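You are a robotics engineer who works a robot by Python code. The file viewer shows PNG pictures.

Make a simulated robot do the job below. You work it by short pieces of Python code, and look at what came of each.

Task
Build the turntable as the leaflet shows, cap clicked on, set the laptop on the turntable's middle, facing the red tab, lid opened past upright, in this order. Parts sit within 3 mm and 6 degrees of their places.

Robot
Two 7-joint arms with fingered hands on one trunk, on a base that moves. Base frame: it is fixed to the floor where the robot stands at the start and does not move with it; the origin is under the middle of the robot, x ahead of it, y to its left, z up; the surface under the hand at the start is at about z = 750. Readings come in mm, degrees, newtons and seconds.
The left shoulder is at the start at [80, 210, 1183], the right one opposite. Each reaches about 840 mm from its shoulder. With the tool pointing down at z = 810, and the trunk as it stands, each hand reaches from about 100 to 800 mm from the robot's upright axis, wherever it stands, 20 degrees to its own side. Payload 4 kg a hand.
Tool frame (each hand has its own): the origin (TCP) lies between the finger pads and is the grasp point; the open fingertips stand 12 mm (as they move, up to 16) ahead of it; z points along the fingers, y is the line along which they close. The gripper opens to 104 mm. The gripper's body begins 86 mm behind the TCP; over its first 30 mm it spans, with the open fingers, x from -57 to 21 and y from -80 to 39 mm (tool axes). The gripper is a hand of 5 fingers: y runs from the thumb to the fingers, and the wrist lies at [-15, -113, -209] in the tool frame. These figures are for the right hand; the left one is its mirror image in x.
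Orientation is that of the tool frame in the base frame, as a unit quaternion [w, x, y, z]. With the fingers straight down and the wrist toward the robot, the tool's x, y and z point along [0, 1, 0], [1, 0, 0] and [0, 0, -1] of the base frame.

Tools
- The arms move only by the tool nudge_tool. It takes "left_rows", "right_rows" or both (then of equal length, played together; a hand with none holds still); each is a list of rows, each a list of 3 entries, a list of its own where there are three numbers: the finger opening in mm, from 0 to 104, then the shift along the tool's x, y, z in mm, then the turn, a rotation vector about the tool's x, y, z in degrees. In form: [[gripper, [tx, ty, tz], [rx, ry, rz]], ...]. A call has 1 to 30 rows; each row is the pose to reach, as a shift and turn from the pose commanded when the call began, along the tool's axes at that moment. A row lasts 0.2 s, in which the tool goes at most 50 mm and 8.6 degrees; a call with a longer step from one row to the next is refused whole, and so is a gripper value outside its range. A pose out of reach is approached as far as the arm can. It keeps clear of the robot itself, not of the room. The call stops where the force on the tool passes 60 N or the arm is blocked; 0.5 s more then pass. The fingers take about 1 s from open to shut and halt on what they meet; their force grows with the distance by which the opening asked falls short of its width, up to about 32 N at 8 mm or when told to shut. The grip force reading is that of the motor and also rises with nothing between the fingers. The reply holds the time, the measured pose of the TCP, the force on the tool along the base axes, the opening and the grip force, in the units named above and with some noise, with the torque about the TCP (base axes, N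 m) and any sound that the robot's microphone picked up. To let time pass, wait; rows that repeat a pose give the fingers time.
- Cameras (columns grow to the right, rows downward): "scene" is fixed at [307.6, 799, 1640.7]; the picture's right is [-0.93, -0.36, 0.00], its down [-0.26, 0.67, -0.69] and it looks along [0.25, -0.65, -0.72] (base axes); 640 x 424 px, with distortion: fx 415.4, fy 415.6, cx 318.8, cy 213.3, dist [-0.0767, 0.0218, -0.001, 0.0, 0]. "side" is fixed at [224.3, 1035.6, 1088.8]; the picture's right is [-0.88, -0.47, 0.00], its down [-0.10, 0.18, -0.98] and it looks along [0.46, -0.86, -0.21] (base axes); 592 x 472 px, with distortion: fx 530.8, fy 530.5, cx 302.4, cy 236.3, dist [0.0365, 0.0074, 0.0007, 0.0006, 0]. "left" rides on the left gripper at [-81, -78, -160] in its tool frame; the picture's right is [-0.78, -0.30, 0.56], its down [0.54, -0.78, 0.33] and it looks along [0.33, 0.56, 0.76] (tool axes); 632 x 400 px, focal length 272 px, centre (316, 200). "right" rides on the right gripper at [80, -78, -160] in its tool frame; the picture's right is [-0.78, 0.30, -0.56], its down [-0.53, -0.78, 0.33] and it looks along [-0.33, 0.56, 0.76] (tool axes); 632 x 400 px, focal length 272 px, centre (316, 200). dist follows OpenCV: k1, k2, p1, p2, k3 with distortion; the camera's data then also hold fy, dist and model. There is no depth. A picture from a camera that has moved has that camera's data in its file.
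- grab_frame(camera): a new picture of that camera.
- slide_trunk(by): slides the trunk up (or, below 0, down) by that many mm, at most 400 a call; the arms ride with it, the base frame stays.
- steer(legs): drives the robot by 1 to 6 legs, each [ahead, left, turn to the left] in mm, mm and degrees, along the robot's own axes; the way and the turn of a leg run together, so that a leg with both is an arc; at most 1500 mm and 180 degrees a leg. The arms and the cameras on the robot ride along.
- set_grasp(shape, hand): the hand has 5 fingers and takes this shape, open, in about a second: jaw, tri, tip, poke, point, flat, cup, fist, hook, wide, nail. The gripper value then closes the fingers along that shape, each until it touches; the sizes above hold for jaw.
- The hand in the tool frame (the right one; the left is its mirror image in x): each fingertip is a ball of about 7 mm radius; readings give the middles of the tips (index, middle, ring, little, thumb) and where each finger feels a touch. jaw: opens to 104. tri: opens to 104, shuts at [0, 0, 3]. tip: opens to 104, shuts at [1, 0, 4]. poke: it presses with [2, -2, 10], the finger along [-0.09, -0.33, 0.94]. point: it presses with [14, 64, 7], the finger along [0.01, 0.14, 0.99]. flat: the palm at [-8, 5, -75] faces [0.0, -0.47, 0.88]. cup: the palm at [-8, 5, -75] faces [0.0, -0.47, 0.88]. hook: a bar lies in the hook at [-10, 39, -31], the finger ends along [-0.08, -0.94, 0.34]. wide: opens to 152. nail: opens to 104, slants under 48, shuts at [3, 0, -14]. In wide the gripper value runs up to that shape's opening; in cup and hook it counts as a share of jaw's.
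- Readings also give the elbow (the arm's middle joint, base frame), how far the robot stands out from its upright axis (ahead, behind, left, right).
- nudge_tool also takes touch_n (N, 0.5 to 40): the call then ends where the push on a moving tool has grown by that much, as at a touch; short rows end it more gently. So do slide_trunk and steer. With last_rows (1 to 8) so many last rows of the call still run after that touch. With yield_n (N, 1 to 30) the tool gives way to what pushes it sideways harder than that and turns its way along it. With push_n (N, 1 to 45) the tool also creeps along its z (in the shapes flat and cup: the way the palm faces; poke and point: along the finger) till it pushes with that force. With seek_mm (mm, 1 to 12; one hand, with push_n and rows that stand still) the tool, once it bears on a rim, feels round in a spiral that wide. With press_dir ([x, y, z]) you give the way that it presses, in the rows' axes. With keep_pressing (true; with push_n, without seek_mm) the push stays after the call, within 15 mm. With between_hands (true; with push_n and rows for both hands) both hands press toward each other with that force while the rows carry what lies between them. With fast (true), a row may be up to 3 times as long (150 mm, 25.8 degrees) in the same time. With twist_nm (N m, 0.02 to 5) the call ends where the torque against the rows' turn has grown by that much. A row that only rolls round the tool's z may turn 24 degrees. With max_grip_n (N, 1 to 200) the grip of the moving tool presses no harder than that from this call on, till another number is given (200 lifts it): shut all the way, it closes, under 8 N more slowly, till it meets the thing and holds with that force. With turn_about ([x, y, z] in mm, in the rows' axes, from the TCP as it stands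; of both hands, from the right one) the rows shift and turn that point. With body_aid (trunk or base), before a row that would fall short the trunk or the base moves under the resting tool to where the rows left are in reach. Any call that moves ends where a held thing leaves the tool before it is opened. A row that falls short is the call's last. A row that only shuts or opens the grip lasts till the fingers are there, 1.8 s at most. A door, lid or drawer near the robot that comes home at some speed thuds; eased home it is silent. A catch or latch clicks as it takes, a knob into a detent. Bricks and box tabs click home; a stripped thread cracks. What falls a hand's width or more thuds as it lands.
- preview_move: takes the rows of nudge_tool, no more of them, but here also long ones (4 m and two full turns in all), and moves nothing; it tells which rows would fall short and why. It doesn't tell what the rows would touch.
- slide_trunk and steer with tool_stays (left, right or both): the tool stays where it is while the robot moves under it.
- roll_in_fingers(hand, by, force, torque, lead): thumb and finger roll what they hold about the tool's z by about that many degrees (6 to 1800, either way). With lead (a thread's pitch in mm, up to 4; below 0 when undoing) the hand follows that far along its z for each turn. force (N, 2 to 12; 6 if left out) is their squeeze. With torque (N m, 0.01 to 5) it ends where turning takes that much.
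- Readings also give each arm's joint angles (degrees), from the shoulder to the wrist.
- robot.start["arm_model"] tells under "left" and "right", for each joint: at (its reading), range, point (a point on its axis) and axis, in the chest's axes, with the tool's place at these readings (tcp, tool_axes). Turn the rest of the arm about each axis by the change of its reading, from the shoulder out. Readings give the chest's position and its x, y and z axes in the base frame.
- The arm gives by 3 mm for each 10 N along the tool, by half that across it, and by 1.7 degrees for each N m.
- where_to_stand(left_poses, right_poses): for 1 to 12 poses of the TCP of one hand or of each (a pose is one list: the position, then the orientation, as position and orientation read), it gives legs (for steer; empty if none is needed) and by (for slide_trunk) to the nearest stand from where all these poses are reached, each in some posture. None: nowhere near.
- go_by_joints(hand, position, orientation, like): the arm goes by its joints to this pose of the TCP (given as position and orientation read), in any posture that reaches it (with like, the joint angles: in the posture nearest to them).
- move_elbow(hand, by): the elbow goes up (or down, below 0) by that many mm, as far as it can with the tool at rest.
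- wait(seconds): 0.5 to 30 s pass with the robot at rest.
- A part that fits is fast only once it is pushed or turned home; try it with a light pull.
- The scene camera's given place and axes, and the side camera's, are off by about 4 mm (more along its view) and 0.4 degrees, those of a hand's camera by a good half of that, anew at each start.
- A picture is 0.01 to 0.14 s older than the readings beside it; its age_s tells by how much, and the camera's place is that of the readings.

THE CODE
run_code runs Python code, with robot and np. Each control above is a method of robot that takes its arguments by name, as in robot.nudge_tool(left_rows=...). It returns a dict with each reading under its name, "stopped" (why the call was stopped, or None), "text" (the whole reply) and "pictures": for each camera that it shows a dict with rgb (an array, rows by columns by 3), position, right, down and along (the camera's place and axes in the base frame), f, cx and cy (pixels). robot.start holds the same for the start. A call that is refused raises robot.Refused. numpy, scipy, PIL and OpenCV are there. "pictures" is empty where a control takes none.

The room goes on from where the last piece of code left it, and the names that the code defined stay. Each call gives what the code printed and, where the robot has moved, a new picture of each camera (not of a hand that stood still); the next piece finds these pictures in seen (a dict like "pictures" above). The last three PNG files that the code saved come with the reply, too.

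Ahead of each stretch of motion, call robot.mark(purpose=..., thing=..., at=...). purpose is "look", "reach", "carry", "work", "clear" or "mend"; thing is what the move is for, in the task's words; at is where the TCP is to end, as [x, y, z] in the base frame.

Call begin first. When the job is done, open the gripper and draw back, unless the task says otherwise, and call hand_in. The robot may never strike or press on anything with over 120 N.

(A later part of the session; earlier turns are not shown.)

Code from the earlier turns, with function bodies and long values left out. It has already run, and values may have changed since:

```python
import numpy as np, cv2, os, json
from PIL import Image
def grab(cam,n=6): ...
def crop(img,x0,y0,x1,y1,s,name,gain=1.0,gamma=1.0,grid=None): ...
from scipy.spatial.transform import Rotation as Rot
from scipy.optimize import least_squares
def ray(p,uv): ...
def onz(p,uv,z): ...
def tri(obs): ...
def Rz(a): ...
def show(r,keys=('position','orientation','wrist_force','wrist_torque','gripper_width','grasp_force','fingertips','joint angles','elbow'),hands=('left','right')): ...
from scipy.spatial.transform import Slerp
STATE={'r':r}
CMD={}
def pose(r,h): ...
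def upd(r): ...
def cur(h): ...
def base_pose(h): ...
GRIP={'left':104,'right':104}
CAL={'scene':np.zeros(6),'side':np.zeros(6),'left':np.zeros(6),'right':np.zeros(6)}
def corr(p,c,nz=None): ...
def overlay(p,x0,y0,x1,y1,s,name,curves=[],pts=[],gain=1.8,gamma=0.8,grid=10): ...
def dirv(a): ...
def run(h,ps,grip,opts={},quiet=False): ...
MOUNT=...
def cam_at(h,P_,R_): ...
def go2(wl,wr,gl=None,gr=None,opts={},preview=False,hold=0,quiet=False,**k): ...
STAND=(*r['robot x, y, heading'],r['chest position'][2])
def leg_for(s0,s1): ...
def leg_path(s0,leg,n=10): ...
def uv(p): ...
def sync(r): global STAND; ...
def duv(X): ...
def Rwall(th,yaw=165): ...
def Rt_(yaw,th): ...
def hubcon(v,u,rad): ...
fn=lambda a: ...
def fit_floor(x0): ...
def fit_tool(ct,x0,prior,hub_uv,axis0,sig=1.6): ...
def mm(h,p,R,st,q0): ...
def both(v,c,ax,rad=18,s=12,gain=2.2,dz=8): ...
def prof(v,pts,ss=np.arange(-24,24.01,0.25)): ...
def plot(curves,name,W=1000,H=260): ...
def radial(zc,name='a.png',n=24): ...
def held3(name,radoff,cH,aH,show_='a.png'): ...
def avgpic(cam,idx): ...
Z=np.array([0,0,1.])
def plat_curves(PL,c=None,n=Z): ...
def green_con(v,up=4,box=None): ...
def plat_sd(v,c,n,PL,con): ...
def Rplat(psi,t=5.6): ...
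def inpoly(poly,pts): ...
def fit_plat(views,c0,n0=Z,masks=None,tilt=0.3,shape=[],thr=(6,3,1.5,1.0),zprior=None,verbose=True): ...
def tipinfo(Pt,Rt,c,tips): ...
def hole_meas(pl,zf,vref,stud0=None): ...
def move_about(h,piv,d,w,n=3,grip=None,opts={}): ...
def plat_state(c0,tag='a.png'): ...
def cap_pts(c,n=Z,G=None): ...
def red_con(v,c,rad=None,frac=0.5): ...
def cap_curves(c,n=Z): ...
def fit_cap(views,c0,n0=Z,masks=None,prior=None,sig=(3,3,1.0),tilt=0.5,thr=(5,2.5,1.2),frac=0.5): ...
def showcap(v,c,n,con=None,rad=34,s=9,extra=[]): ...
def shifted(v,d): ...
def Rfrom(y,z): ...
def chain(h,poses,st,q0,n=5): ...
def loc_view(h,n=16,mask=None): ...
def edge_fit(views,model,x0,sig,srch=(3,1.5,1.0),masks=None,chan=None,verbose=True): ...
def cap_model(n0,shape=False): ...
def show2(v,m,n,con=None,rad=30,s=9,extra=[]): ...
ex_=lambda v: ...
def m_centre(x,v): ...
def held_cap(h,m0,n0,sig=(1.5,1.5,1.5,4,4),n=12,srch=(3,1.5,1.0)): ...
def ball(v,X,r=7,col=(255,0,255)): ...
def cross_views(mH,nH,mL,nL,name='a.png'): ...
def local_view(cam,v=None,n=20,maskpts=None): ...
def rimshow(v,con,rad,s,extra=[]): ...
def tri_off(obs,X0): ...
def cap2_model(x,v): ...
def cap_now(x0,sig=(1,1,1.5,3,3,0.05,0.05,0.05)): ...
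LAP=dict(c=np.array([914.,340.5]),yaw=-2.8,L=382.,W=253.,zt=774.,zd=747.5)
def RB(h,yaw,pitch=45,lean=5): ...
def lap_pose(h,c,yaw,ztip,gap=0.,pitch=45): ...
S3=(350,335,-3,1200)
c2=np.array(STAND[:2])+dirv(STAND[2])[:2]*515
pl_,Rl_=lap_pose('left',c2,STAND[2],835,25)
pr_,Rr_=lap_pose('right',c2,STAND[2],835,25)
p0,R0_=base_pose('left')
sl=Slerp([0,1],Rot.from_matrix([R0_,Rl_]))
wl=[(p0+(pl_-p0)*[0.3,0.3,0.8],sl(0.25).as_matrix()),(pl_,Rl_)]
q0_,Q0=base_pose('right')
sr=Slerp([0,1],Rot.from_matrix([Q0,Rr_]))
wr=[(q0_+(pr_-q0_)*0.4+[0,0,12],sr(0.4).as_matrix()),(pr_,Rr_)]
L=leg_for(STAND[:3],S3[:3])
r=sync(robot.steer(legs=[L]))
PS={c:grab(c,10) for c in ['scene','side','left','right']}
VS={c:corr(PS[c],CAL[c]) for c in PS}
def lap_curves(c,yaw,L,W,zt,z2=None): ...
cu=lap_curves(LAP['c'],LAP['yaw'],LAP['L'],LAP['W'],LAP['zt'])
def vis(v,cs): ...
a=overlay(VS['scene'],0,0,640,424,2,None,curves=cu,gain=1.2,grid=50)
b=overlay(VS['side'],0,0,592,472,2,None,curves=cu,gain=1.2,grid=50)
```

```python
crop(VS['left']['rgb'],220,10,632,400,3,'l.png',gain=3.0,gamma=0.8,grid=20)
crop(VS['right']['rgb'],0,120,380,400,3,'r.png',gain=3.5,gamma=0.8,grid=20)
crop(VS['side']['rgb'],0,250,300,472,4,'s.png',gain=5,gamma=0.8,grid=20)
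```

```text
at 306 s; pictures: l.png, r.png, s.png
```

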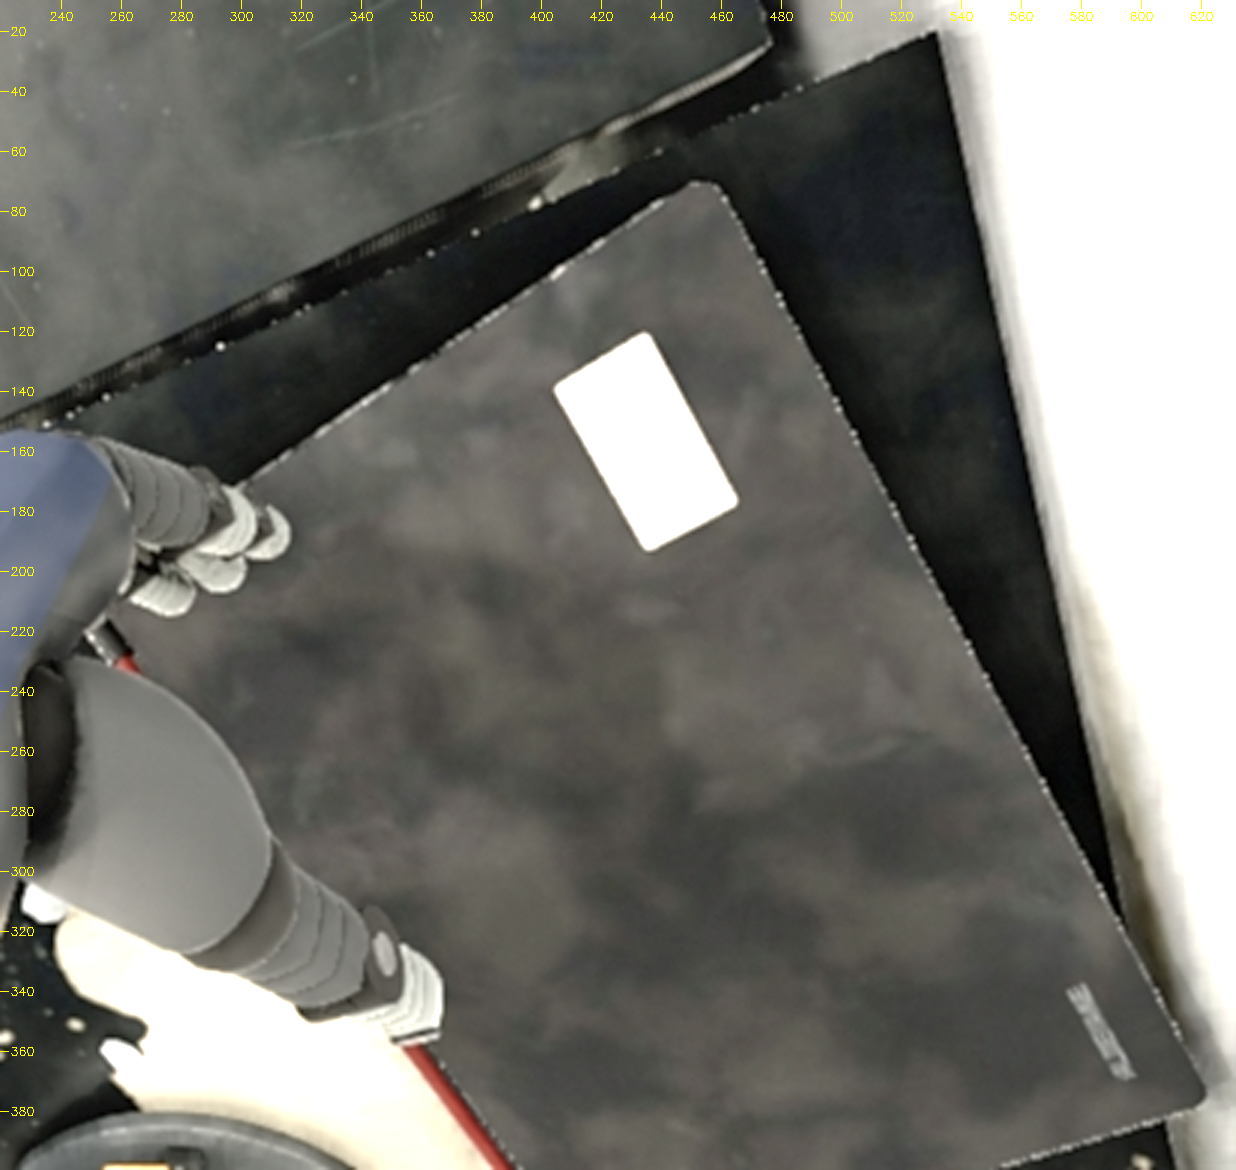

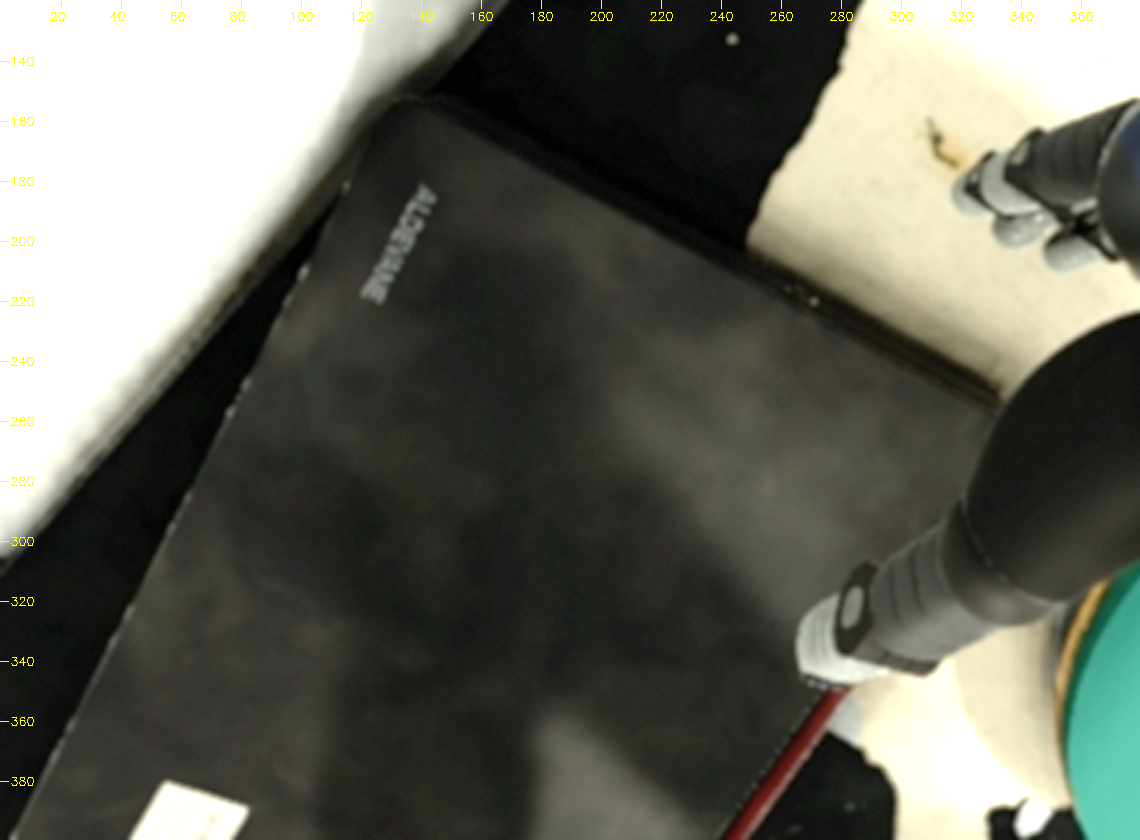

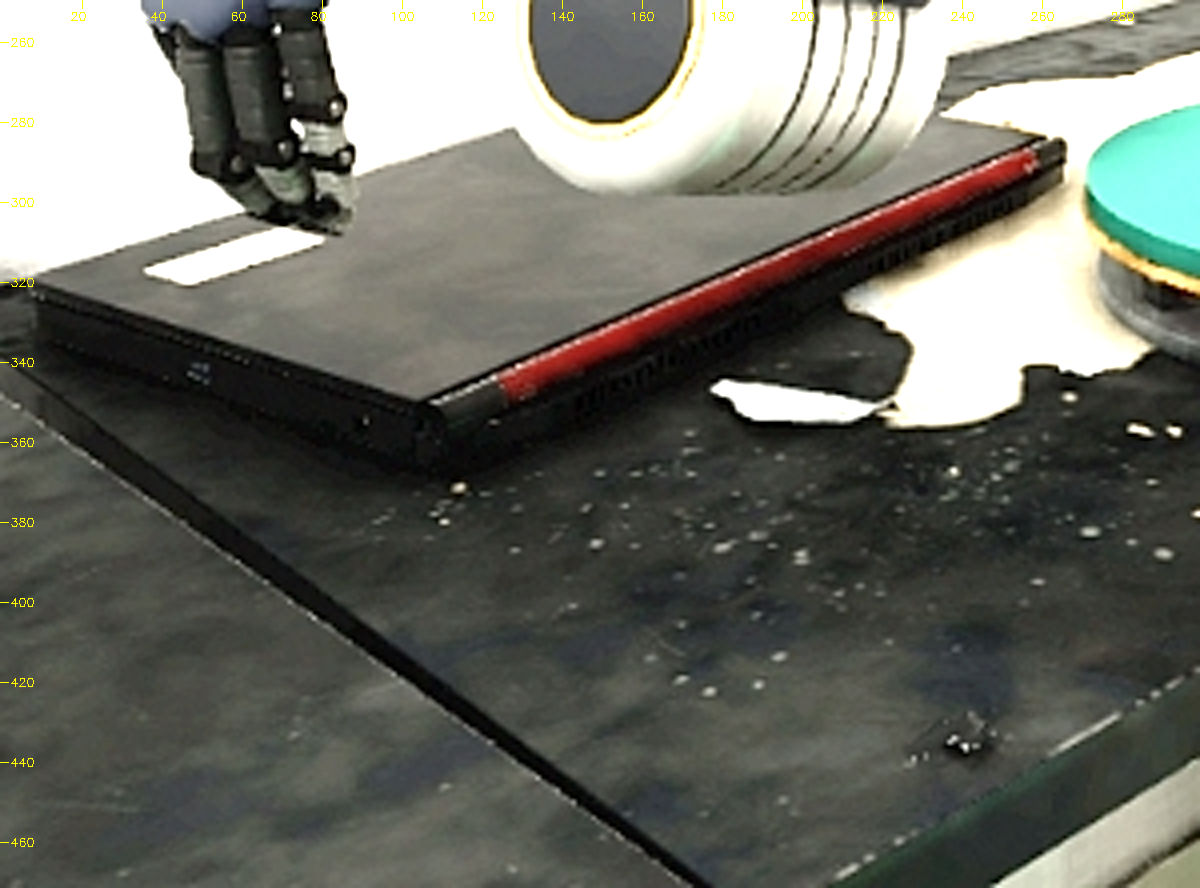

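```python
def Lp(x,y): return (220+(x+0.5)/3-0.5,10+(y+0.5)/3-0.5)
def Rp(x,y): return (0+(x+0.5)/3-0.5,120+(y+0.5)/3-0.5)
def Sp(x,y): return (0+(x+0.5)/4-0.5,250+(y+0.5)/4-0.5)
# edges: 0 front,1 left,2 rear(lid),3 right
EP={'left':{1:[Lp(658,204),Lp(556,272),Lp(416,369),Lp(320,435)],0:[Lp(763,265),Lp(855,437),Lp(912,543),Lp(987,680),Lp(1100,886),Lp(1178,1032)],3:[Lp(1150,1122),Lp(1030,1158)],2:[Lp(440,1066),Lp(510,1160)]},
    'right':{0:[Rp(346,187),Rp(305,270),Rp(246,385),Rp(188,497),Rp(130,608),Rp(58,745)],3:[Rp(500,144),Rp(700,250),Rp(900,356),Rp(980,400)],2:[Rp(800,710),Rp(735,810)]},
    'side':{1:[Sp(80,296),Sp(250,349),Sp(380,390)],2:[Sp(450,391),Sp(700,281),Sp(1000,150)],0:[Sp(100,264),Sp(400,165),Sp(500,131)],3:[Sp(960,117),Sp(1020,130)]}}
def lidres(x,EP=EP,VV=VS):
    a=dirv(x[2]); b=dirv(x[2]+90); C=np.r_[x[:2],x[5]]; out=[]
    for cam,E in EP.items():
        v=VV[cam]
        for e,pts in E.items():
            n,hw,t={0:(a,x[4]/2,b),1:(b,x[3]/2,a),2:(-a,x[4]/2,b),3:(-b,x[3]/2,a)}[e]
            P0=C+n*hw; o=np.array(v['position']); N=np.cross(P0-o,t); N/=np.linalg.norm(N)
            out+=list(ray(v,np.array(pts))@N*v['f']*(1 if cam!='side' else 0.6))
    return np.array(out)
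sol=least_squares(lidres,[914,340,-2.8,382,245,774]); print(sol.x.round(2),sol.fun.round(1))
for cam in EP:
    s=least_squares(lambda x:lidres(np.r_[x,774],{cam:EP[cam]}),[914,340,-2.8,382,245]); print(cam,s.x.round(1),np.abs(s.fun).max().round(1))
for cam,pts in (('left',[Lp(553,388),Lp(648,330),Lp(741,502),Lp(648,553)]),('side',[Sp(143,270),Sp(283,226),Sp(328,239),Sp(183,287)])):
    print(cam,onz(VS[cam],np.array(pts),774).round(1))
print('logo',tri([(VS['left'],Lp(1076,987)),(VS['right'],Rp(373,300))]),tri([(VS['left'],Lp(1126,1077)),(VS['right'],Rp(428,190))]))
print('sticker',tri([(VS['left'],Lp(741,502)),(VS['right'],Rp(165,779)),(VS['side'],Sp(283,226))]),tri([(VS['left'],Lp(648,553)),(VS['right'],Rp(251,807)),(VS['side'],Sp(328,239))]))
```

```text
[918.72 339.39  -3.   381.72 241.44 773.61] [-0.1 -0.4  0.1  0.4 -0.1 -0.4 -0.5 -0.4 -0.2 -0.4  0.3  0.3 -1.3 -1.2  0.1 -0.1  0.1  0.4  0.8  1.2 -0.6 -0.1  0.4  0.1  1.8  0.5 -0.  -0.1 -0.2 -0.2  0.1  0.5 -1.1
 -0.4 -0.   0.1 -0.2]
left [917.5 339.3  -3.  382.  242.9] 0.4
right [ 942.2  747.5   -3.1 1199.5  239.7] 0.8
side [916.3 341.4  -2.3 381.1 235.3] 0.4
left [[ 980.1  497.8  774. ]
 [1012.1  495.5  774. ]
 [1007.2  432.4  774. ]
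 [ 975.4  434.2  774. ]]
side [[1014.4  495.8  774. ]
 [1009.7  431.9  774. ]
 [ 978.1  434.6  774. ]
 [ 982.3  501.3  774. ]]
logo (array([1010.53,  213.08,  775.32]), [array([-0.1,  0. ]), array([-0.1, -0. ])]) (array([1008.29,  168.93,  775.85]), [array([ 0.4, -0. ]), array([0.4, 0.2])])
sticker (array([1008.01,  432.98,  774.92]), [array([ 0.8, -0.8]), array([ 1.1, -0.1]), array([ 0.1, -0.2])]) (array([976.3 , 435.42, 775.21]), [array([ 0.5, -1.1]), array([ 1. , -0.2]), array([ 0.3, -0.4])])
at 306 s; pictures: none, as the robot has not moved
```

```python
LAP.update(c=np.array([913.0,339.7]),yaw=-3.0,L=382.0)
c,yaw=LAP['c'],LAP['yaw']
WL=[lap_pose('left',c,yaw,805,13),lap_pose('left',c,yaw,768,14)]
WR=[lap_pose('right',c,yaw,805,22),lap_pose('right',c,yaw,768,14)]
go2(WL,WR,preview=True,step=20)
go2(WL+[lap_pose('left',c,yaw,756,0),lap_pose('left',c,yaw,816,0),lap_pose('left',c-dirv(yaw)[:2]*90,yaw,826,0)],WR+[lap_pose('right',c,yaw,756,0),lap_pose('right',c,yaw,816,0),lap_pose('right',c-dirv(yaw)[:2]*90,yaw,826,0)],preview=True,step=20)
for h,W in(('left',WL),('right',WR)):
    q=np.array(STATE['r'][h+'_joint angles'])
    chain(h,[cur(h)]+W+[lap_pose(h,c,yaw,756,0),lap_pose(h,c,yaw,816,0),lap_pose(h,c-dirv(yaw)[:2]*90,yaw,826,0)],STAND,q)
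    P,R=lap_pose(h,c,yaw,756,14); print(h,P.round(1),'cam',uv(P+R@MOUNT[h][0]).round(0),(P+R@MOUNT[h][0]).round(0))
print([j['range'] for j in robot.start['arm_model']['left']['joints']] if 'joints' in robot.start['arm_model']['left'] else robot.start['arm_model']['left'].keys())
```

```text
7 every row is in reach
left fingertips at the last pose, as now bent (base frame): [[941.0, 550.0, 768.0], [924.0, 549.0, 767.0], [908.0, 552.0, 768.0], [890.0, 564.0, 782.0], [931.0, 467.0, 852.0]]
right fingertips at the last pose, as now bent (base frame): [[919.0, 127.0, 769.0], [902.0, 129.0, 767.0], [886.0, 128.0, 768.0], [868.0, 118.0, 783.0], [917.0, 210.0, 854.0]]
17 every row is in reach
left fingertips at the last pose, as now bent (base frame): [[851.0, 541.0, 826.0], [834.0, 540.0, 825.0], [818.0, 543.0, 826.0], [799.0, 554.0, 840.0], [840.0, 458.0, 910.0]]
right fingertips at the last pose, as now bent (base frame): [[830.0, 145.0, 827.0], [813.0, 148.0, 825.0], [797.0, 146.0, 826.0], [779.0, 137.0, 841.0], [828.0, 228.0, 912.0]]
   left [  36.   44.  -47.   82.   40. -106.  112.] e 0.0 marg 9.0 elbow [604. 653. 978.] wrist [ 856.  551. 1106.]
   left [ 42.  61. -72.  67.  62. -86. 113.] e 0.0 marg 29.0 elbow [ 634.  710. 1050.] wrist [ 903.  579. 1076.]
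   left [ 42.  60. -78.  63.  64. -80. 112.] e 0.0 marg 35.0 elbow [ 632.  710. 1047.] wrist [ 903.  580. 1039.]
   left [ 40.  58. -77.  62.  62. -79. 113.] e 0.0 marg 36.0 elbow [ 634.  700. 1038.] wrist [ 902.  566. 1027.]
   left [ 42.  66. -80.  68.  69. -83. 117.] e 0.0 marg 32.0 elbow [ 644.  720. 1077.] wrist [ 902.  566. 1087.]
   left [ 58.  66. -89.  92.  70. -84. 128.] e 0.0 marg 31.0 elbow [ 587.  769. 1080.] wrist [ 812.  570. 1097.]
left [932.8 511.6 800.2] cam [821. 811.] [1003.  571.  973.]
   right [  20.   37.  -23.   82.   23. -112.  102.] e 0.0 marg 3.0 elbow [565.  40. 953.] wrist [ 824.   52. 1106.]
   right [ 25.  50. -50.  66.  43. -95. 114.] e 0.0 marg 20.0 elbow [ 603.   -4. 1001.] wrist [ 878.   94. 1076.]
   right [ 27.  52. -63.  63.  51. -85. 117.] e 0.0 marg 30.0 elbow [ 604.  -19. 1013.] wrist [ 878.  102. 1039.]
   right [ 26.  53. -66.  61.  52. -83. 119.] e 0.0 marg 32.0 elbow [ 609.  -16. 1015.] wrist [ 879.  116. 1027.]
   right [ 29.  62. -72.  67.  62. -86. 125.] e 0.0 marg 29.0 elbow [ 625.  -41. 1055.] wrist [ 879.  116. 1087.]
   right [ 43.  60. -84.  92.  63. -88. 138.] e 0.0 marg 27.0 elbow [ 577.  -88. 1052.] wrist [ 789.  121. 1097.]
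right [914.7 166.7 800.2] cam [918. 350.] [978. 100. 973.]
dict_keys(['at', 'range', 'point', 'axis', 'slides', 'tcp', 'tool_axes'])
at 308 s; pictures: scene, side
```

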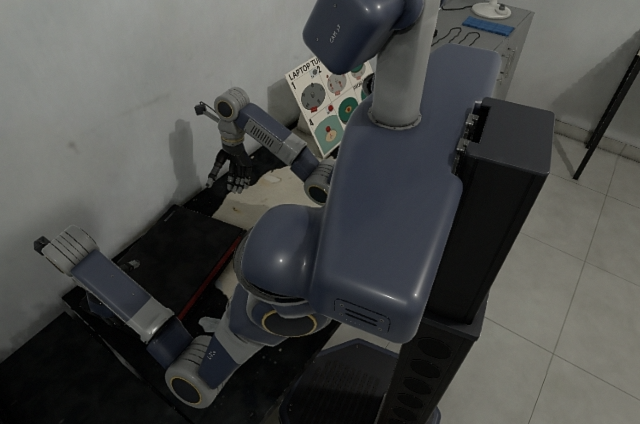

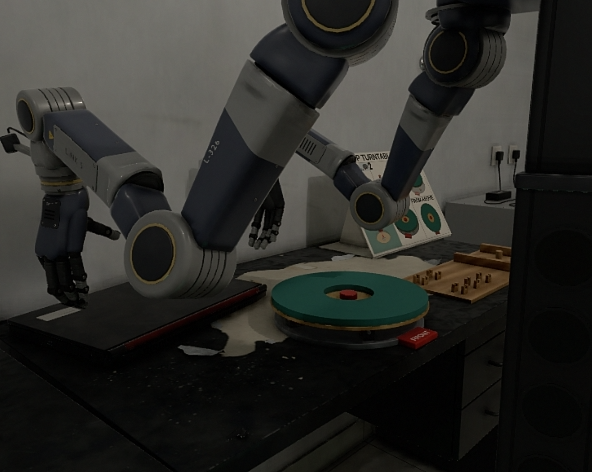

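```python
robot.mark(purpose='reach',thing='laptop',at=[float(v) for v in lap_pose('right',c,yaw,768,14)[0].round(0)])
r=go2(WL,WR,step=20)
def tips(h,r=None):
    r=r or STATE['r']; P,R=pose(r,h); return np.array(r[h+'_fingertips'])@R.T+P
for h in('left','right'): print(h,tips(h).round(1))
```

```text
t 310.3 stopped None base [352.0, 330.7, -3.8] chest [354.4, 331.6, 1202.1]
  left {'position': [933.0, 509.7, 810.8], 'orientation': [0.028, 0.009, 0.923, -0.384], 'wrist_force': [-0.1, -1.2, -0.5], 'wrist_torque': [0.02, -0.02, -0.05], 'gripper_width': 98.7, 'grasp_force': 0.1, 'fingertips': [[-6.4, 58.9, 2.1], [11.2, 58.9, 3.7], [27.1, 60.0, -0.2], [43.7, 56.5, -18.7], [0.2, -59.1, 2.1]], 'joint angles': [23.3, 40.2, -25.8, 64.9, 24.5, -97.4, 95.4], 'elbow': [613.0, 606.2, 962.6]}
  right {'position': [913.2, 166.4, 811.1], 'orientation': [-0.38, 0.922, -0.044, 0.051], 'wrist_force': [-0.4, 0.2, -0.2], 'wrist_torque': [0.02, -0.01, -0.01], 'gripper_width': 97.5, 'grasp_force': 0.0, 'fingertips': [[5.7, 58.9, 3.5], [-10.7, 59.7, 4.1], [-27.5, 60.3, 0.2], [-43.3, 57.2, -18.9], [0.3, -59.2, 1.6]], 'joint angles': [4.1, 38.5, -10.5, 64.7, 14.2, -97.8, 99.7], 'elbow': [588.4, 88.7, 955.3]}
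  ["left joints allow a turn about the tool's z of: [160.0, -60.0]", "right joints allow a turn about the tool's z of: [60.0, -170.0]"]
   left rows 7 err [ 0.2 -1.9 -1.4] [-0.08  0.17 -0.26]
   right rows 7 err [-1.5 -0.3 -1.1] [-0.09  0.07 -0.37]
left [[941.7 549.8 768. ]
 [924.2 548.5 765.8]
 [908.2 552.  766.9]
 [890.7 562.6 781.4]
 [930.6 466.5 851.2]]
right [[916.8 126.5 767.4]
 [900.6 128.3 765.4]
 [883.4 127.2 766.7]
 [865.5 118.  781.4]
 [916.2 209.3 851.8]]
at 310 s; pictures: scene, right, left, side
```

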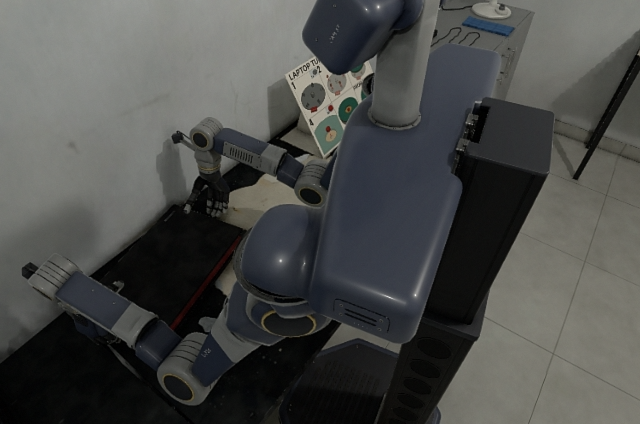

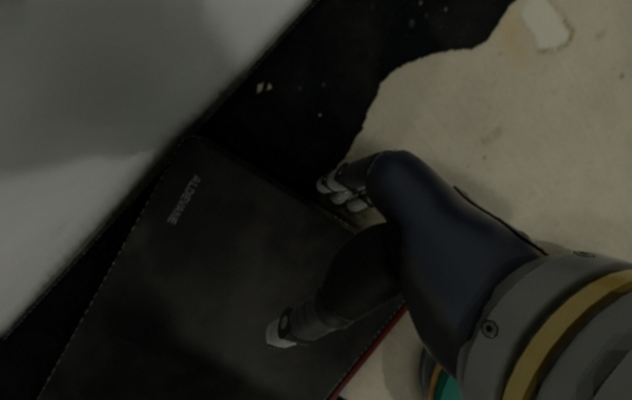

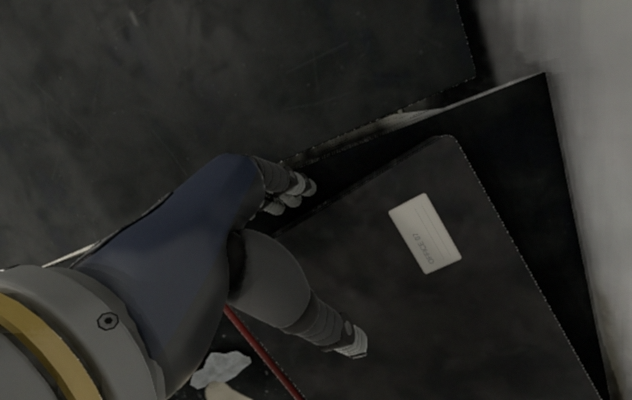

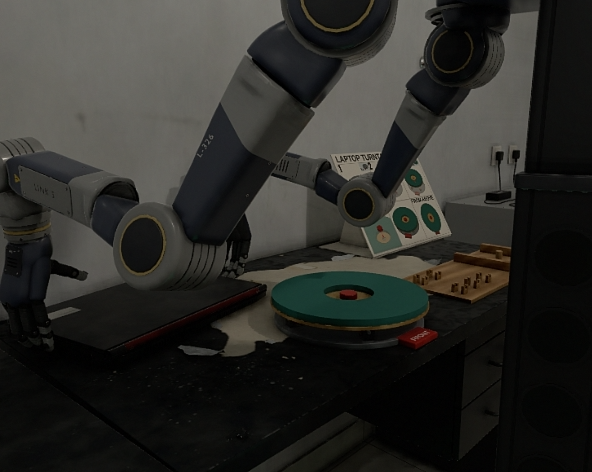

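```python
PS2={c_:grab(c_,10) for c_ in ['side','left','right']}
VS2={c_:corr(PS2[c_],CAL[c_]) for c_ in PS2}
cu=lap_curves((918.3,339.4),-3.0,382,242,774)+[(k,(255,255,0)) for k in lap_curves((913,339.7),-3.0,382,253,749)]
def vis(v,cs):
    out=[]
    for c in cs:
        col=(0,255,255)
        if isinstance(c,tuple): c,col=c
        d=(c-v['position'])@np.array(v['along']); k=d>40
        if k.sum()>1: out.append((c[k],col))
    return out
overlay(VS2['left'],200,110,520,400,4,'l.png',curves=vis(VS2['left'],cu),pts=list(tips('left')),gain=3,grid=20)
overlay(VS2['right'],120,110,440,400,4,'r.png',curves=vis(VS2['right'],cu),pts=list(tips('right')),gain=4,grid=20)
overlay(VS2['side'],0,250,280,390,5,'s.png',curves=vis(VS2['side'],cu),pts=list(tips('left'))+list(tips('right')),gain=5,grid=20)
```

```text
at 315 s; pictures: l.png, r.png, s.png
```

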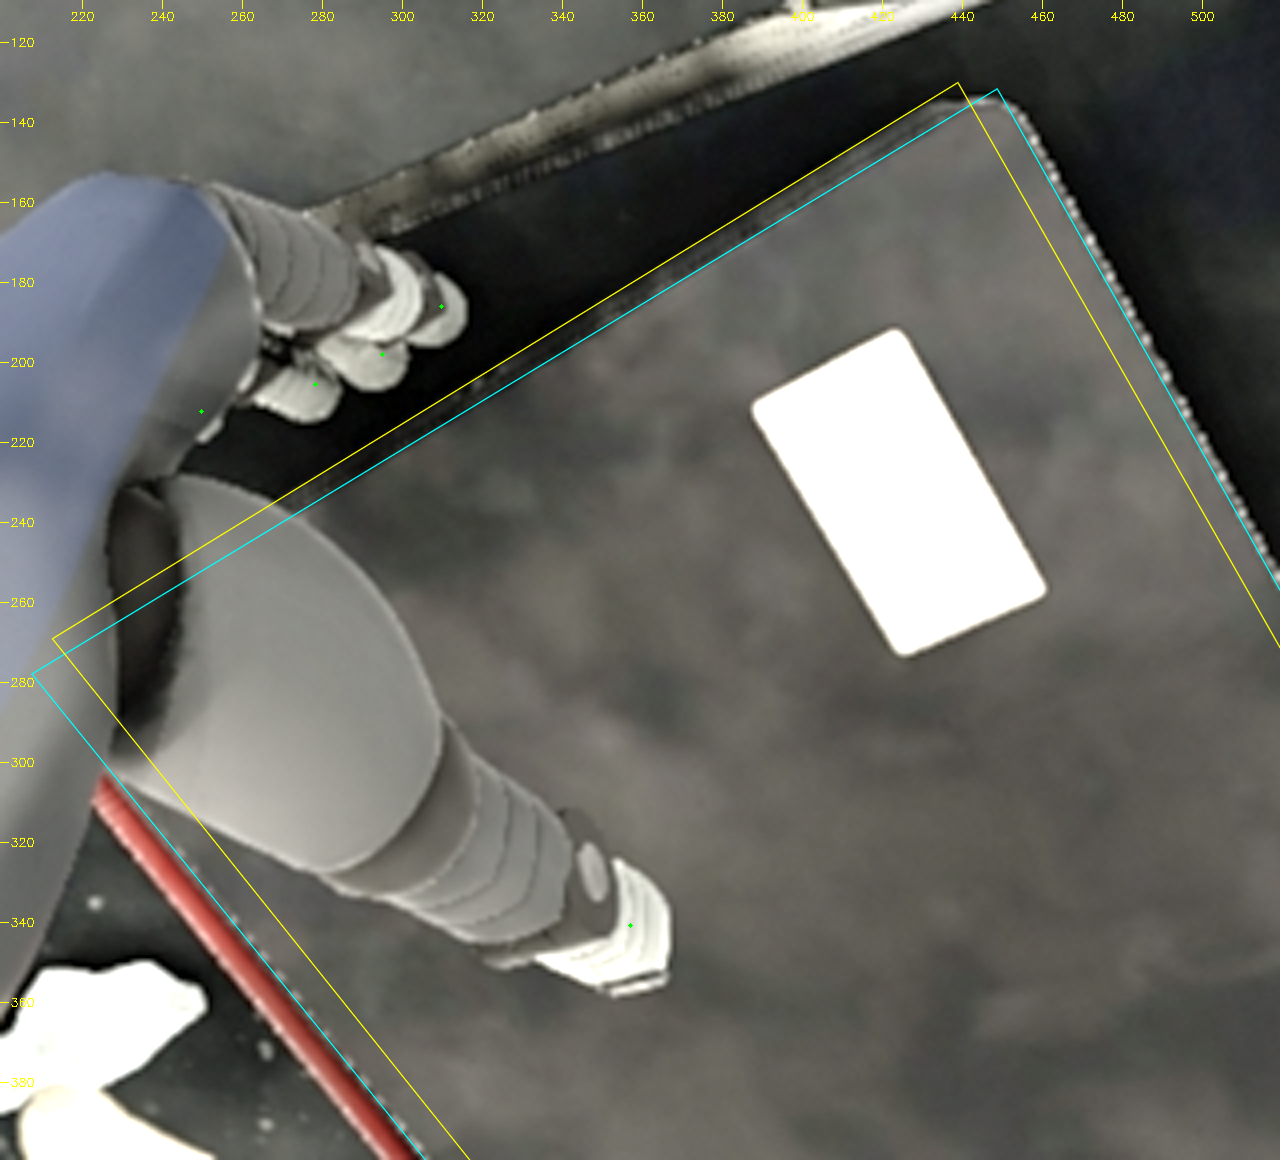

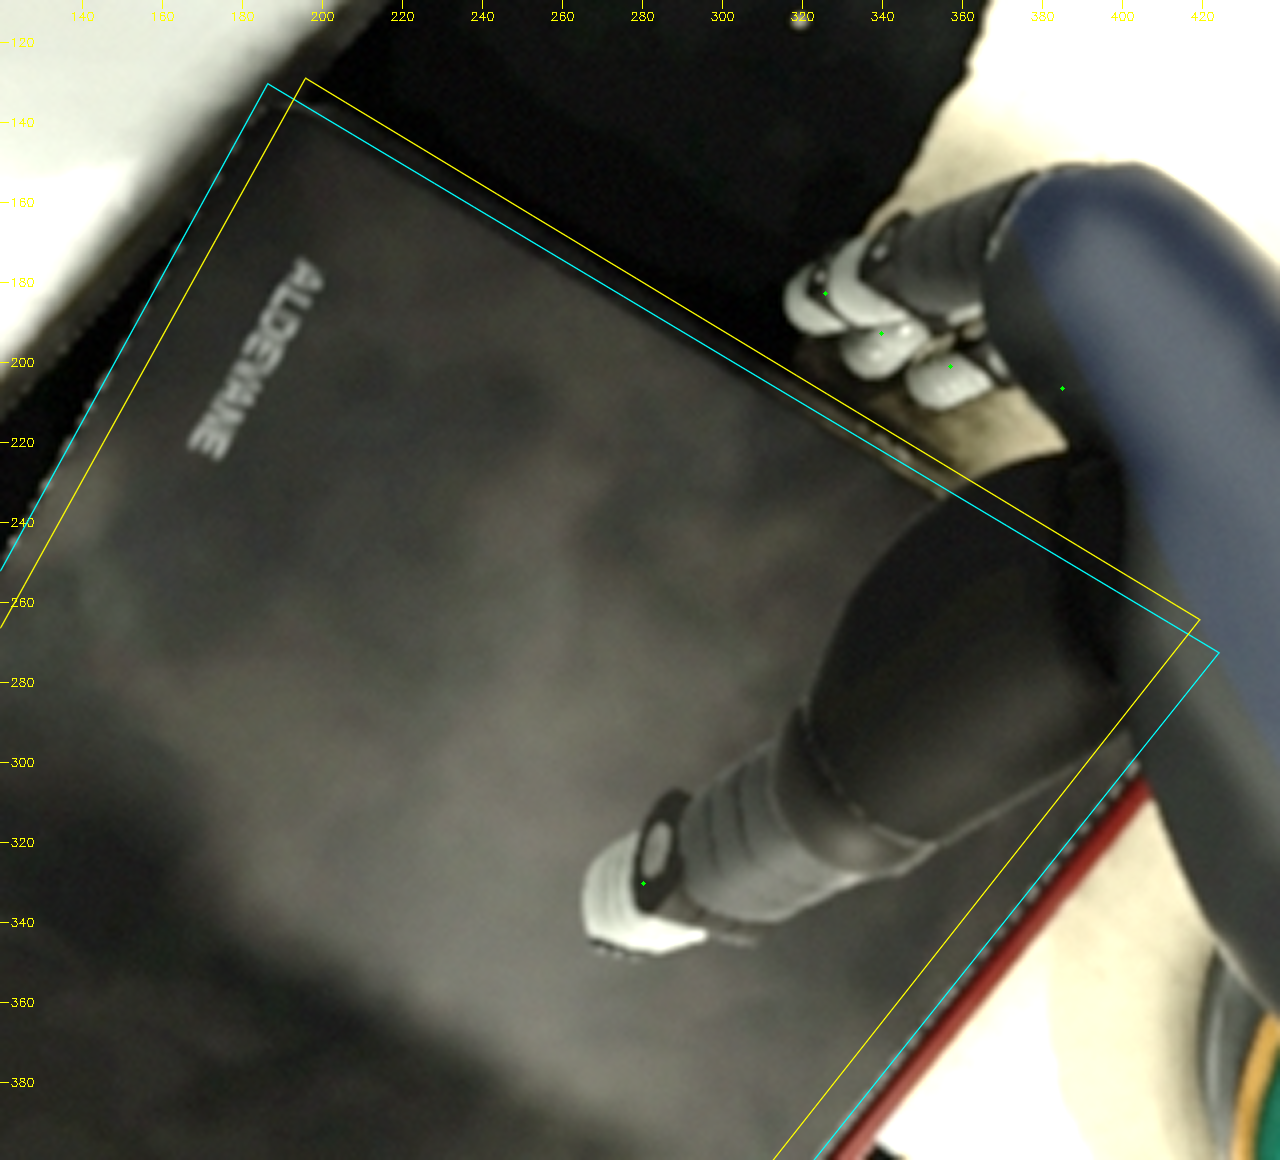

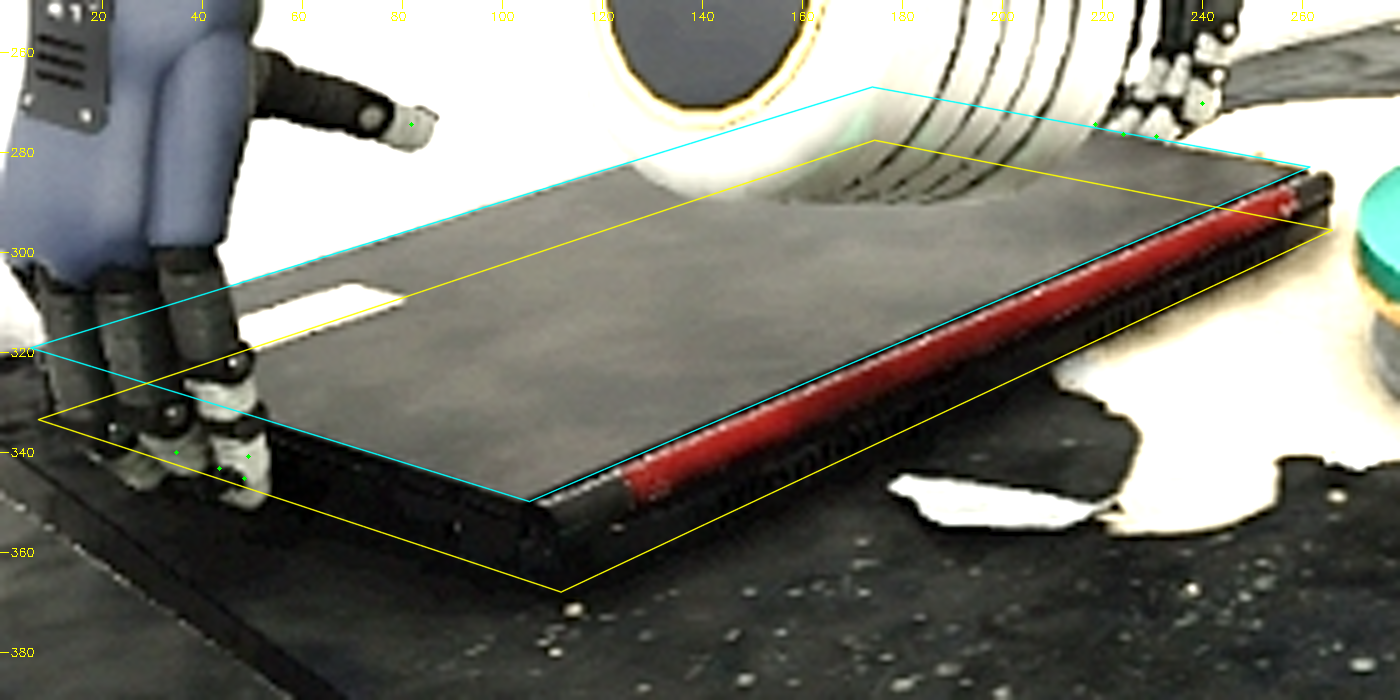

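```python
robot.mark(purpose='reach',thing='laptop',at=[float(v) for v in lap_pose('right',c,yaw,757.5,3)[0].round(0)])
r=go2([lap_pose('left',c,yaw,757.5,4)],[lap_pose('right',c,yaw,757.5,4)],step=4,opts=dict(touch_n=4),hold=1)
for h in('left','right'): print(h,tips(h).round(1))
```

```text
t 316.4 stopped None base [352.0, 330.7, -3.8] chest [353.5, 331.5, 1202.2]
  left {'position': [931.4, 499.9, 802.4], 'orientation': [0.028, 0.011, 0.924, -0.382], 'wrist_force': [0.7, 1.2, 2.8], 'wrist_torque': [0.15, -0.01, -0.01], 'gripper_width': 98.3, 'grasp_force': 0.0, 'fingertips': [[-6.4, 58.9, 2.1], [11.2, 58.2, 4.2], [27.1, 60.0, -0.2], [43.7, 56.5, -18.7], [0.2, -59.1, 2.1]], 'joint angles': [22.1, 39.4, -26.1, 64.0, 24.0, -95.7, 96.3], 'elbow': [609.5, 601.3, 961.2]}
  right {'position': [914.6, 175.7, 800.5], 'orientation': [-0.378, 0.923, -0.043, 0.051], 'wrist_force': [-0.8, -1.7, 3.4], 'wrist_torque': [-0.18, 0.04, 0.0], 'gripper_width': 97.3, 'grasp_force': 0.1, 'fingertips': [[5.7, 58.9, 3.5], [-11.3, 57.8, 4.2], [-26.9, 58.7, -0.1], [-43.3, 57.2, -18.9], [0.3, -59.2, 1.6]], 'joint angles': [2.9, 38.0, -10.7, 63.4, 13.8, -95.8, 100.7], 'elbow': [586.5, 95.5, 953.2]}
  ["left joints allow a turn about the tool's z of: [160.0, -60.0]", "right joints allow a turn about the tool's z of: [60.0, -170.0]"]
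  left_touch: [-, [15.1, 60.8, 10.6], [30.5, 64.4, 7.4], -, -]
  right_touch: [-, [-15.1, 60.2, 12.1], -, -, -]
   left rows 6 err [-0.8 -1.7  0.7] [ 0.18  0.09 -0.47]
   right rows 6 err [-0.6 -0.9 -1.2] [-0.36  0.04 -0.27]
left [[940.3 540.1 759.8]
 [922.8 538.1 757.7]
 [906.8 542.5 758.6]
 [889.3 553.1 773.2]
 [928.8 456.6 842.6]]
right [[918.3 135.6 757. ]
 [901.6 138.9 756.2]
 [885.5 137.1 757.7]
 [867.  127.1 771. ]
 [917.5 218.8 841. ]]
at 316 s; pictures: scene, right, left, side
```

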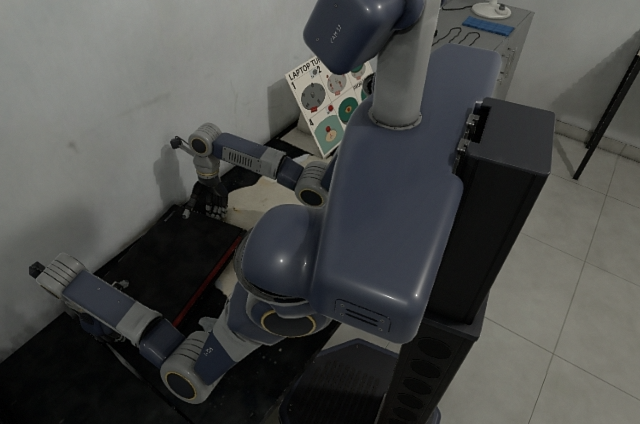

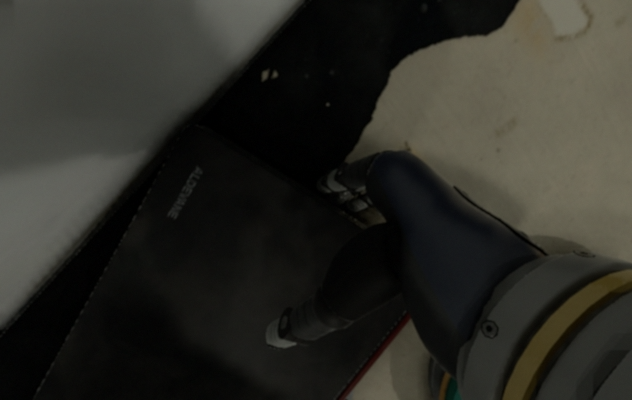

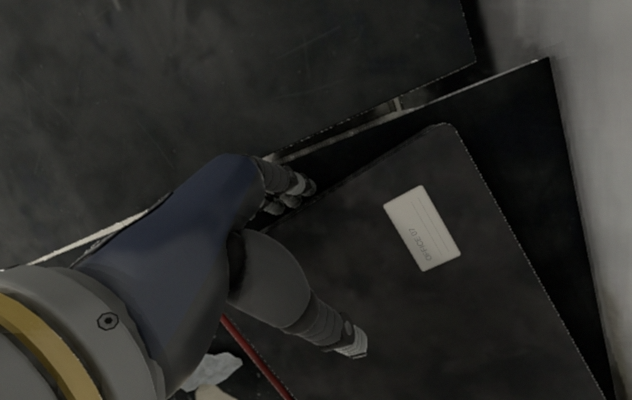

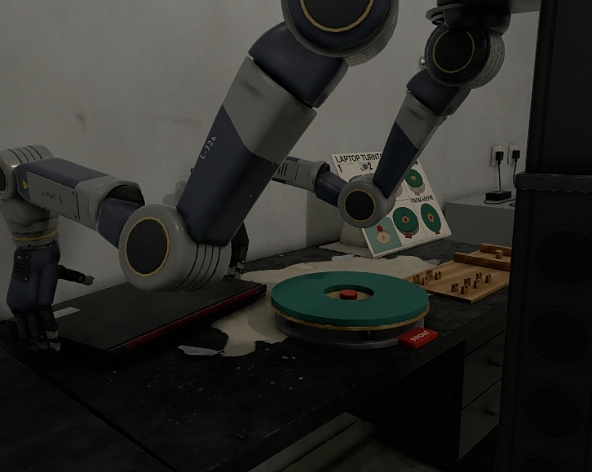

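```python
RC={h:CMD[h][1].copy() for h in('left','right')}
def both(steps,push,opts={},preview=False,piv=None,quiet=False):
    """steps: list of (shift in base, rotvec in base deg) for the held thing's middle"""
    rows={h:[[104.0,[float(x) for x in np.round(RC[h].T@np.array(d,float),2)],[float(x) for x in np.round(RC[h].T@np.array(w,float),3)]] for d,w in steps] for h in RC}
    if preview:
        print(robot.preview_move(left_rows=rows['left'],right_rows=rows['right'])['text']); return
    mid=(tips('left')[:3].mean(0)+tips('right')[:3].mean(0))/2 if piv is None else np.array(piv,float)
    ta=[float(x) for x in np.round(RC['right'].T@(mid-cur('right')[0]),1)]
    kw=dict(between_hands=True,push_n=push,turn_about=ta) if push else dict(turn_about=ta)
    r=upd(robot.nudge_tool(left_rows=rows['left'],right_rows=rows['right'],**kw,**opts)); CMD.clear()
    if not r['stopped']:
        dR=Rot.from_rotvec(steps[-1][1],degrees=True).as_matrix()
        for h in RC: RC[h]=dR@RC[h]
    if not quiet: rep(r)
    return r
def rep(r):
    show(r)
    for h in('left','right'): print(h,'tips',tips(h)[:3].round(1).tolist(),'rot vs cmd',Rot.from_matrix(cur(h)[1]@RC[h].T).as_rotvec(degrees=True).round(2))
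    print('sum F',(np.array(r['left_wrist_force'])+np.array(r['right_wrist_force'])).round(1))
O3=np.zeros(3)
robot.mark(purpose='reach',thing='laptop',at=[float(v) for v in (lap_pose('right',c,yaw,759,-6)[0]).round(0)])
r=both([((0,0,z),O3) for z in(1,1.5,2,2,2.5,2.5,2.5,2.5)],30)
```

```text
t 318.7 stopped None base [352.0, 330.7, -3.8] chest [354.3, 331.7, 1201.9]
  left {'position': [933.3, 487.5, 803.8], 'orientation': [0.03, 0.006, 0.934, -0.355], 'wrist_force': [1.0, 33.6, -2.2], 'wrist_torque': [1.41, -0.02, -0.33], 'gripper_width': 99.2, 'grasp_force': 0.1, 'fingertips': [[-6.2, 61.9, 1.2], [10.9, 64.9, 1.6], [27.4, 65.0, -1.1], [43.7, 56.5, -18.7], [0.2, -59.1, 2.1]], 'joint angles': [19.3, 39.6, -26.8, 65.1, 21.0, -96.7, 100.1], 'elbow': [611.1, 592.7, 960.4]}
  right {'position': [916.3, 188.1, 802.2], 'orientation': [-0.351, 0.934, -0.048, 0.048], 'wrist_force': [-3.7, -33.9, -1.3], 'wrist_torque': [-1.45, 0.16, 0.18], 'gripper_width': 97.5, 'grasp_force': 0.1, 'fingertips': [[5.5, 61.5, 1.9], [-10.9, 64.1, 2.9], [-27.0, 61.8, -0.4], [-43.3, 57.2, -18.9], [0.3, -59.2, 1.6]], 'joint angles': [0.2, 38.9, -11.8, 63.2, 11.0, -97.0, 104.3], 'elbow': [590.5, 102.1, 956.7]}
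  ["left joints allow a turn about the tool's z of: [170.0, -60.0]", "right joints allow a turn about the tool's z of: [60.0, -180.0]"]
  left_touch: [[-5.6, 58.8, 3.3], [12.1, 62.9, 6.5], [28.4, 60.7, 2.0], -, -]
  right_touch: [[6.3, 58.2, 4.4], [-12.0, 60.6, 6.2], [-27.7, 59.5, 3.4], -, -]
left tips [[941.6, 533.0, 762.2], [924.6, 534.9, 758.9], [908.0, 536.6, 759.9]] rot vs cmd [3.46 0.11 0.25]
right tips [[918.5, 142.6, 760.5], [902.3, 143.3, 757.1], [886.0, 144.9, 760.2]] rot vs cmd [-3.65  0.76 -0.77]
sum F [-2.7 -0.3 -3.5]
at 319 s; pictures: scene, right, left, side
```

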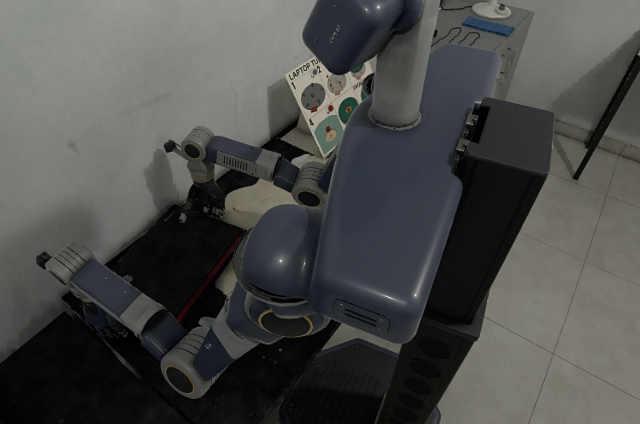

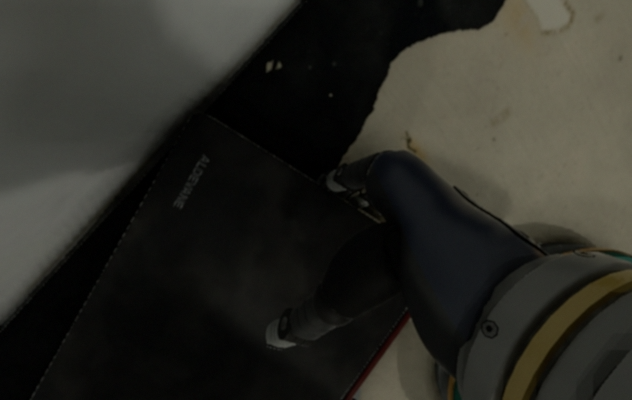

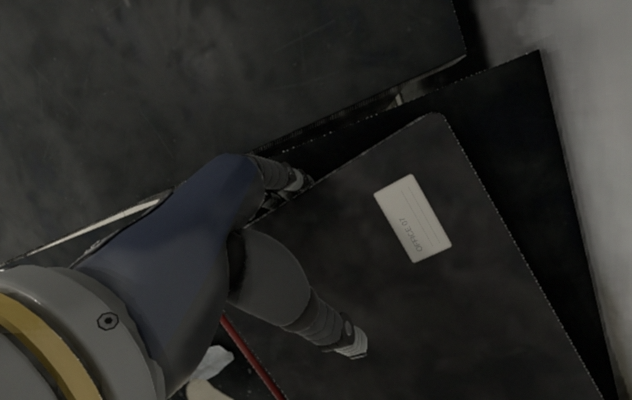

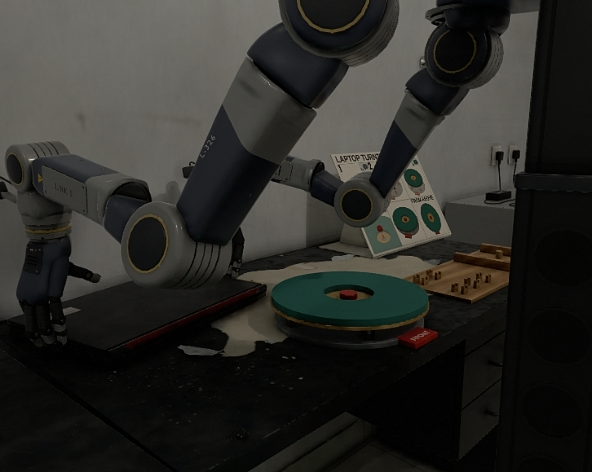

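```python
REF={h:grab(h,6) for h in('left','right')}
robot.mark(purpose='carry',thing='laptop',at=[float(v) for v in (cur('right')[0]+[-4,0,18]).round(0)])
f_=dirv(yaw)
r=both([(-f_*a+Z*z,O3) for a,z in((0,2),(0,5),(0.5,8),(1.5,12),(3,16),(4,18),(4,18),(4,18))],34)
NOW={h:grab(h,4) for h in('left','right')}
for h,nm in(('left','l.png'),('right','r.png')):
    a=np.clip(255*(REF[h]['rgb']*2.5/255).clip(0,1)**0.8,0,255); b=np.clip(255*(NOW[h]['rgb']*2.5/255).clip(0,1)**0.8,0,255)
    Image.fromarray(np.hstack([a,b]).astype(np.uint8)).save(nm)
s=grab('side',6); crop(s['rgb'],0,230,300,400,4,'s.png',gain=5,gamma=0.8,grid=20)
r2=robot.grab_frame(camera='side'); print({k:r2.get(k) for k in('time','left_wrist_force','right_wrist_force','left_touch','right_touch')})
```

```text
t 323.8 stopped None base [352.0, 330.7, -3.8] chest [358.3, 332.9, 1201.9]
  left {'position': [928.2, 492.1, 817.4], 'orientation': [0.029, 0.006, 0.932, -0.36], 'wrist_force': [2.1, 32.9, -11.9], 'wrist_torque': [0.98, -0.24, -0.45], 'gripper_width': 99.1, 'grasp_force': 0.1, 'fingertips': [[-5.9, 60.0, 1.6], [10.8, 61.2, 3.1], [28.2, 59.7, 0.1], [43.7, 56.5, -18.7], [0.2, -59.1, 2.1]], 'joint angles': [20.5, 39.1, -26.2, 68.6, 21.3, -99.7, 99.7], 'elbow': [612.0, 598.3, 956.8]}
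  right {'position': [911.5, 184.8, 815.4], 'orientation': [-0.357, 0.932, -0.047, 0.049], 'wrist_force': [-1.9, -32.5, -10.6], 'wrist_torque': [-1.03, -0.07, 0.27], 'gripper_width': 96.3, 'grasp_force': 0.0, 'fingertips': [[6.3, 57.6, 2.9], [-10.6, 59.8, 4.3], [-27.8, 58.8, 0.0], [-43.3, 57.2, -18.9], [0.3, -59.2, 1.6]], 'joint angles': [0.9, 38.3, -11.2, 66.8, 11.4, -99.7, 103.8], 'elbow': [584.2, 97.3, 956.8]}
  ["left joints allow a turn about the tool's z of: [170.0, -60.0]", "right joints allow a turn about the tool's z of: [60.0, -180.0]"]
  left_touch: [[-6.3, 56.0, 4.9], [10.9, 58.4, 6.0], [28.1, 56.0, 2.9], -, -]
  right_touch: [[5.9, 55.0, 5.8], [-10.6, 57.0, 6.1], [-27.8, 54.9, 3.1], -, -]
left tips [[936.1, 535.5, 776.3], [919.5, 535.2, 773.4], [902.0, 536.0, 775.6]] rot vs cmd [2.85 0.21 0.19]
right tips [[915.1, 143.3, 775.0], [898.4, 144.6, 771.6], [880.9, 144.6, 774.4]] rot vs cmd [-2.93  0.57 -0.69]
sum F [  0.2   0.4 -22.5]
{'time': None, 'left_wrist_force': None, 'right_wrist_force': None, 'left_touch': None, 'right_touch': None}
at 327 s; pictures: scene, right, left, side, l.png, r.png, s.png
```

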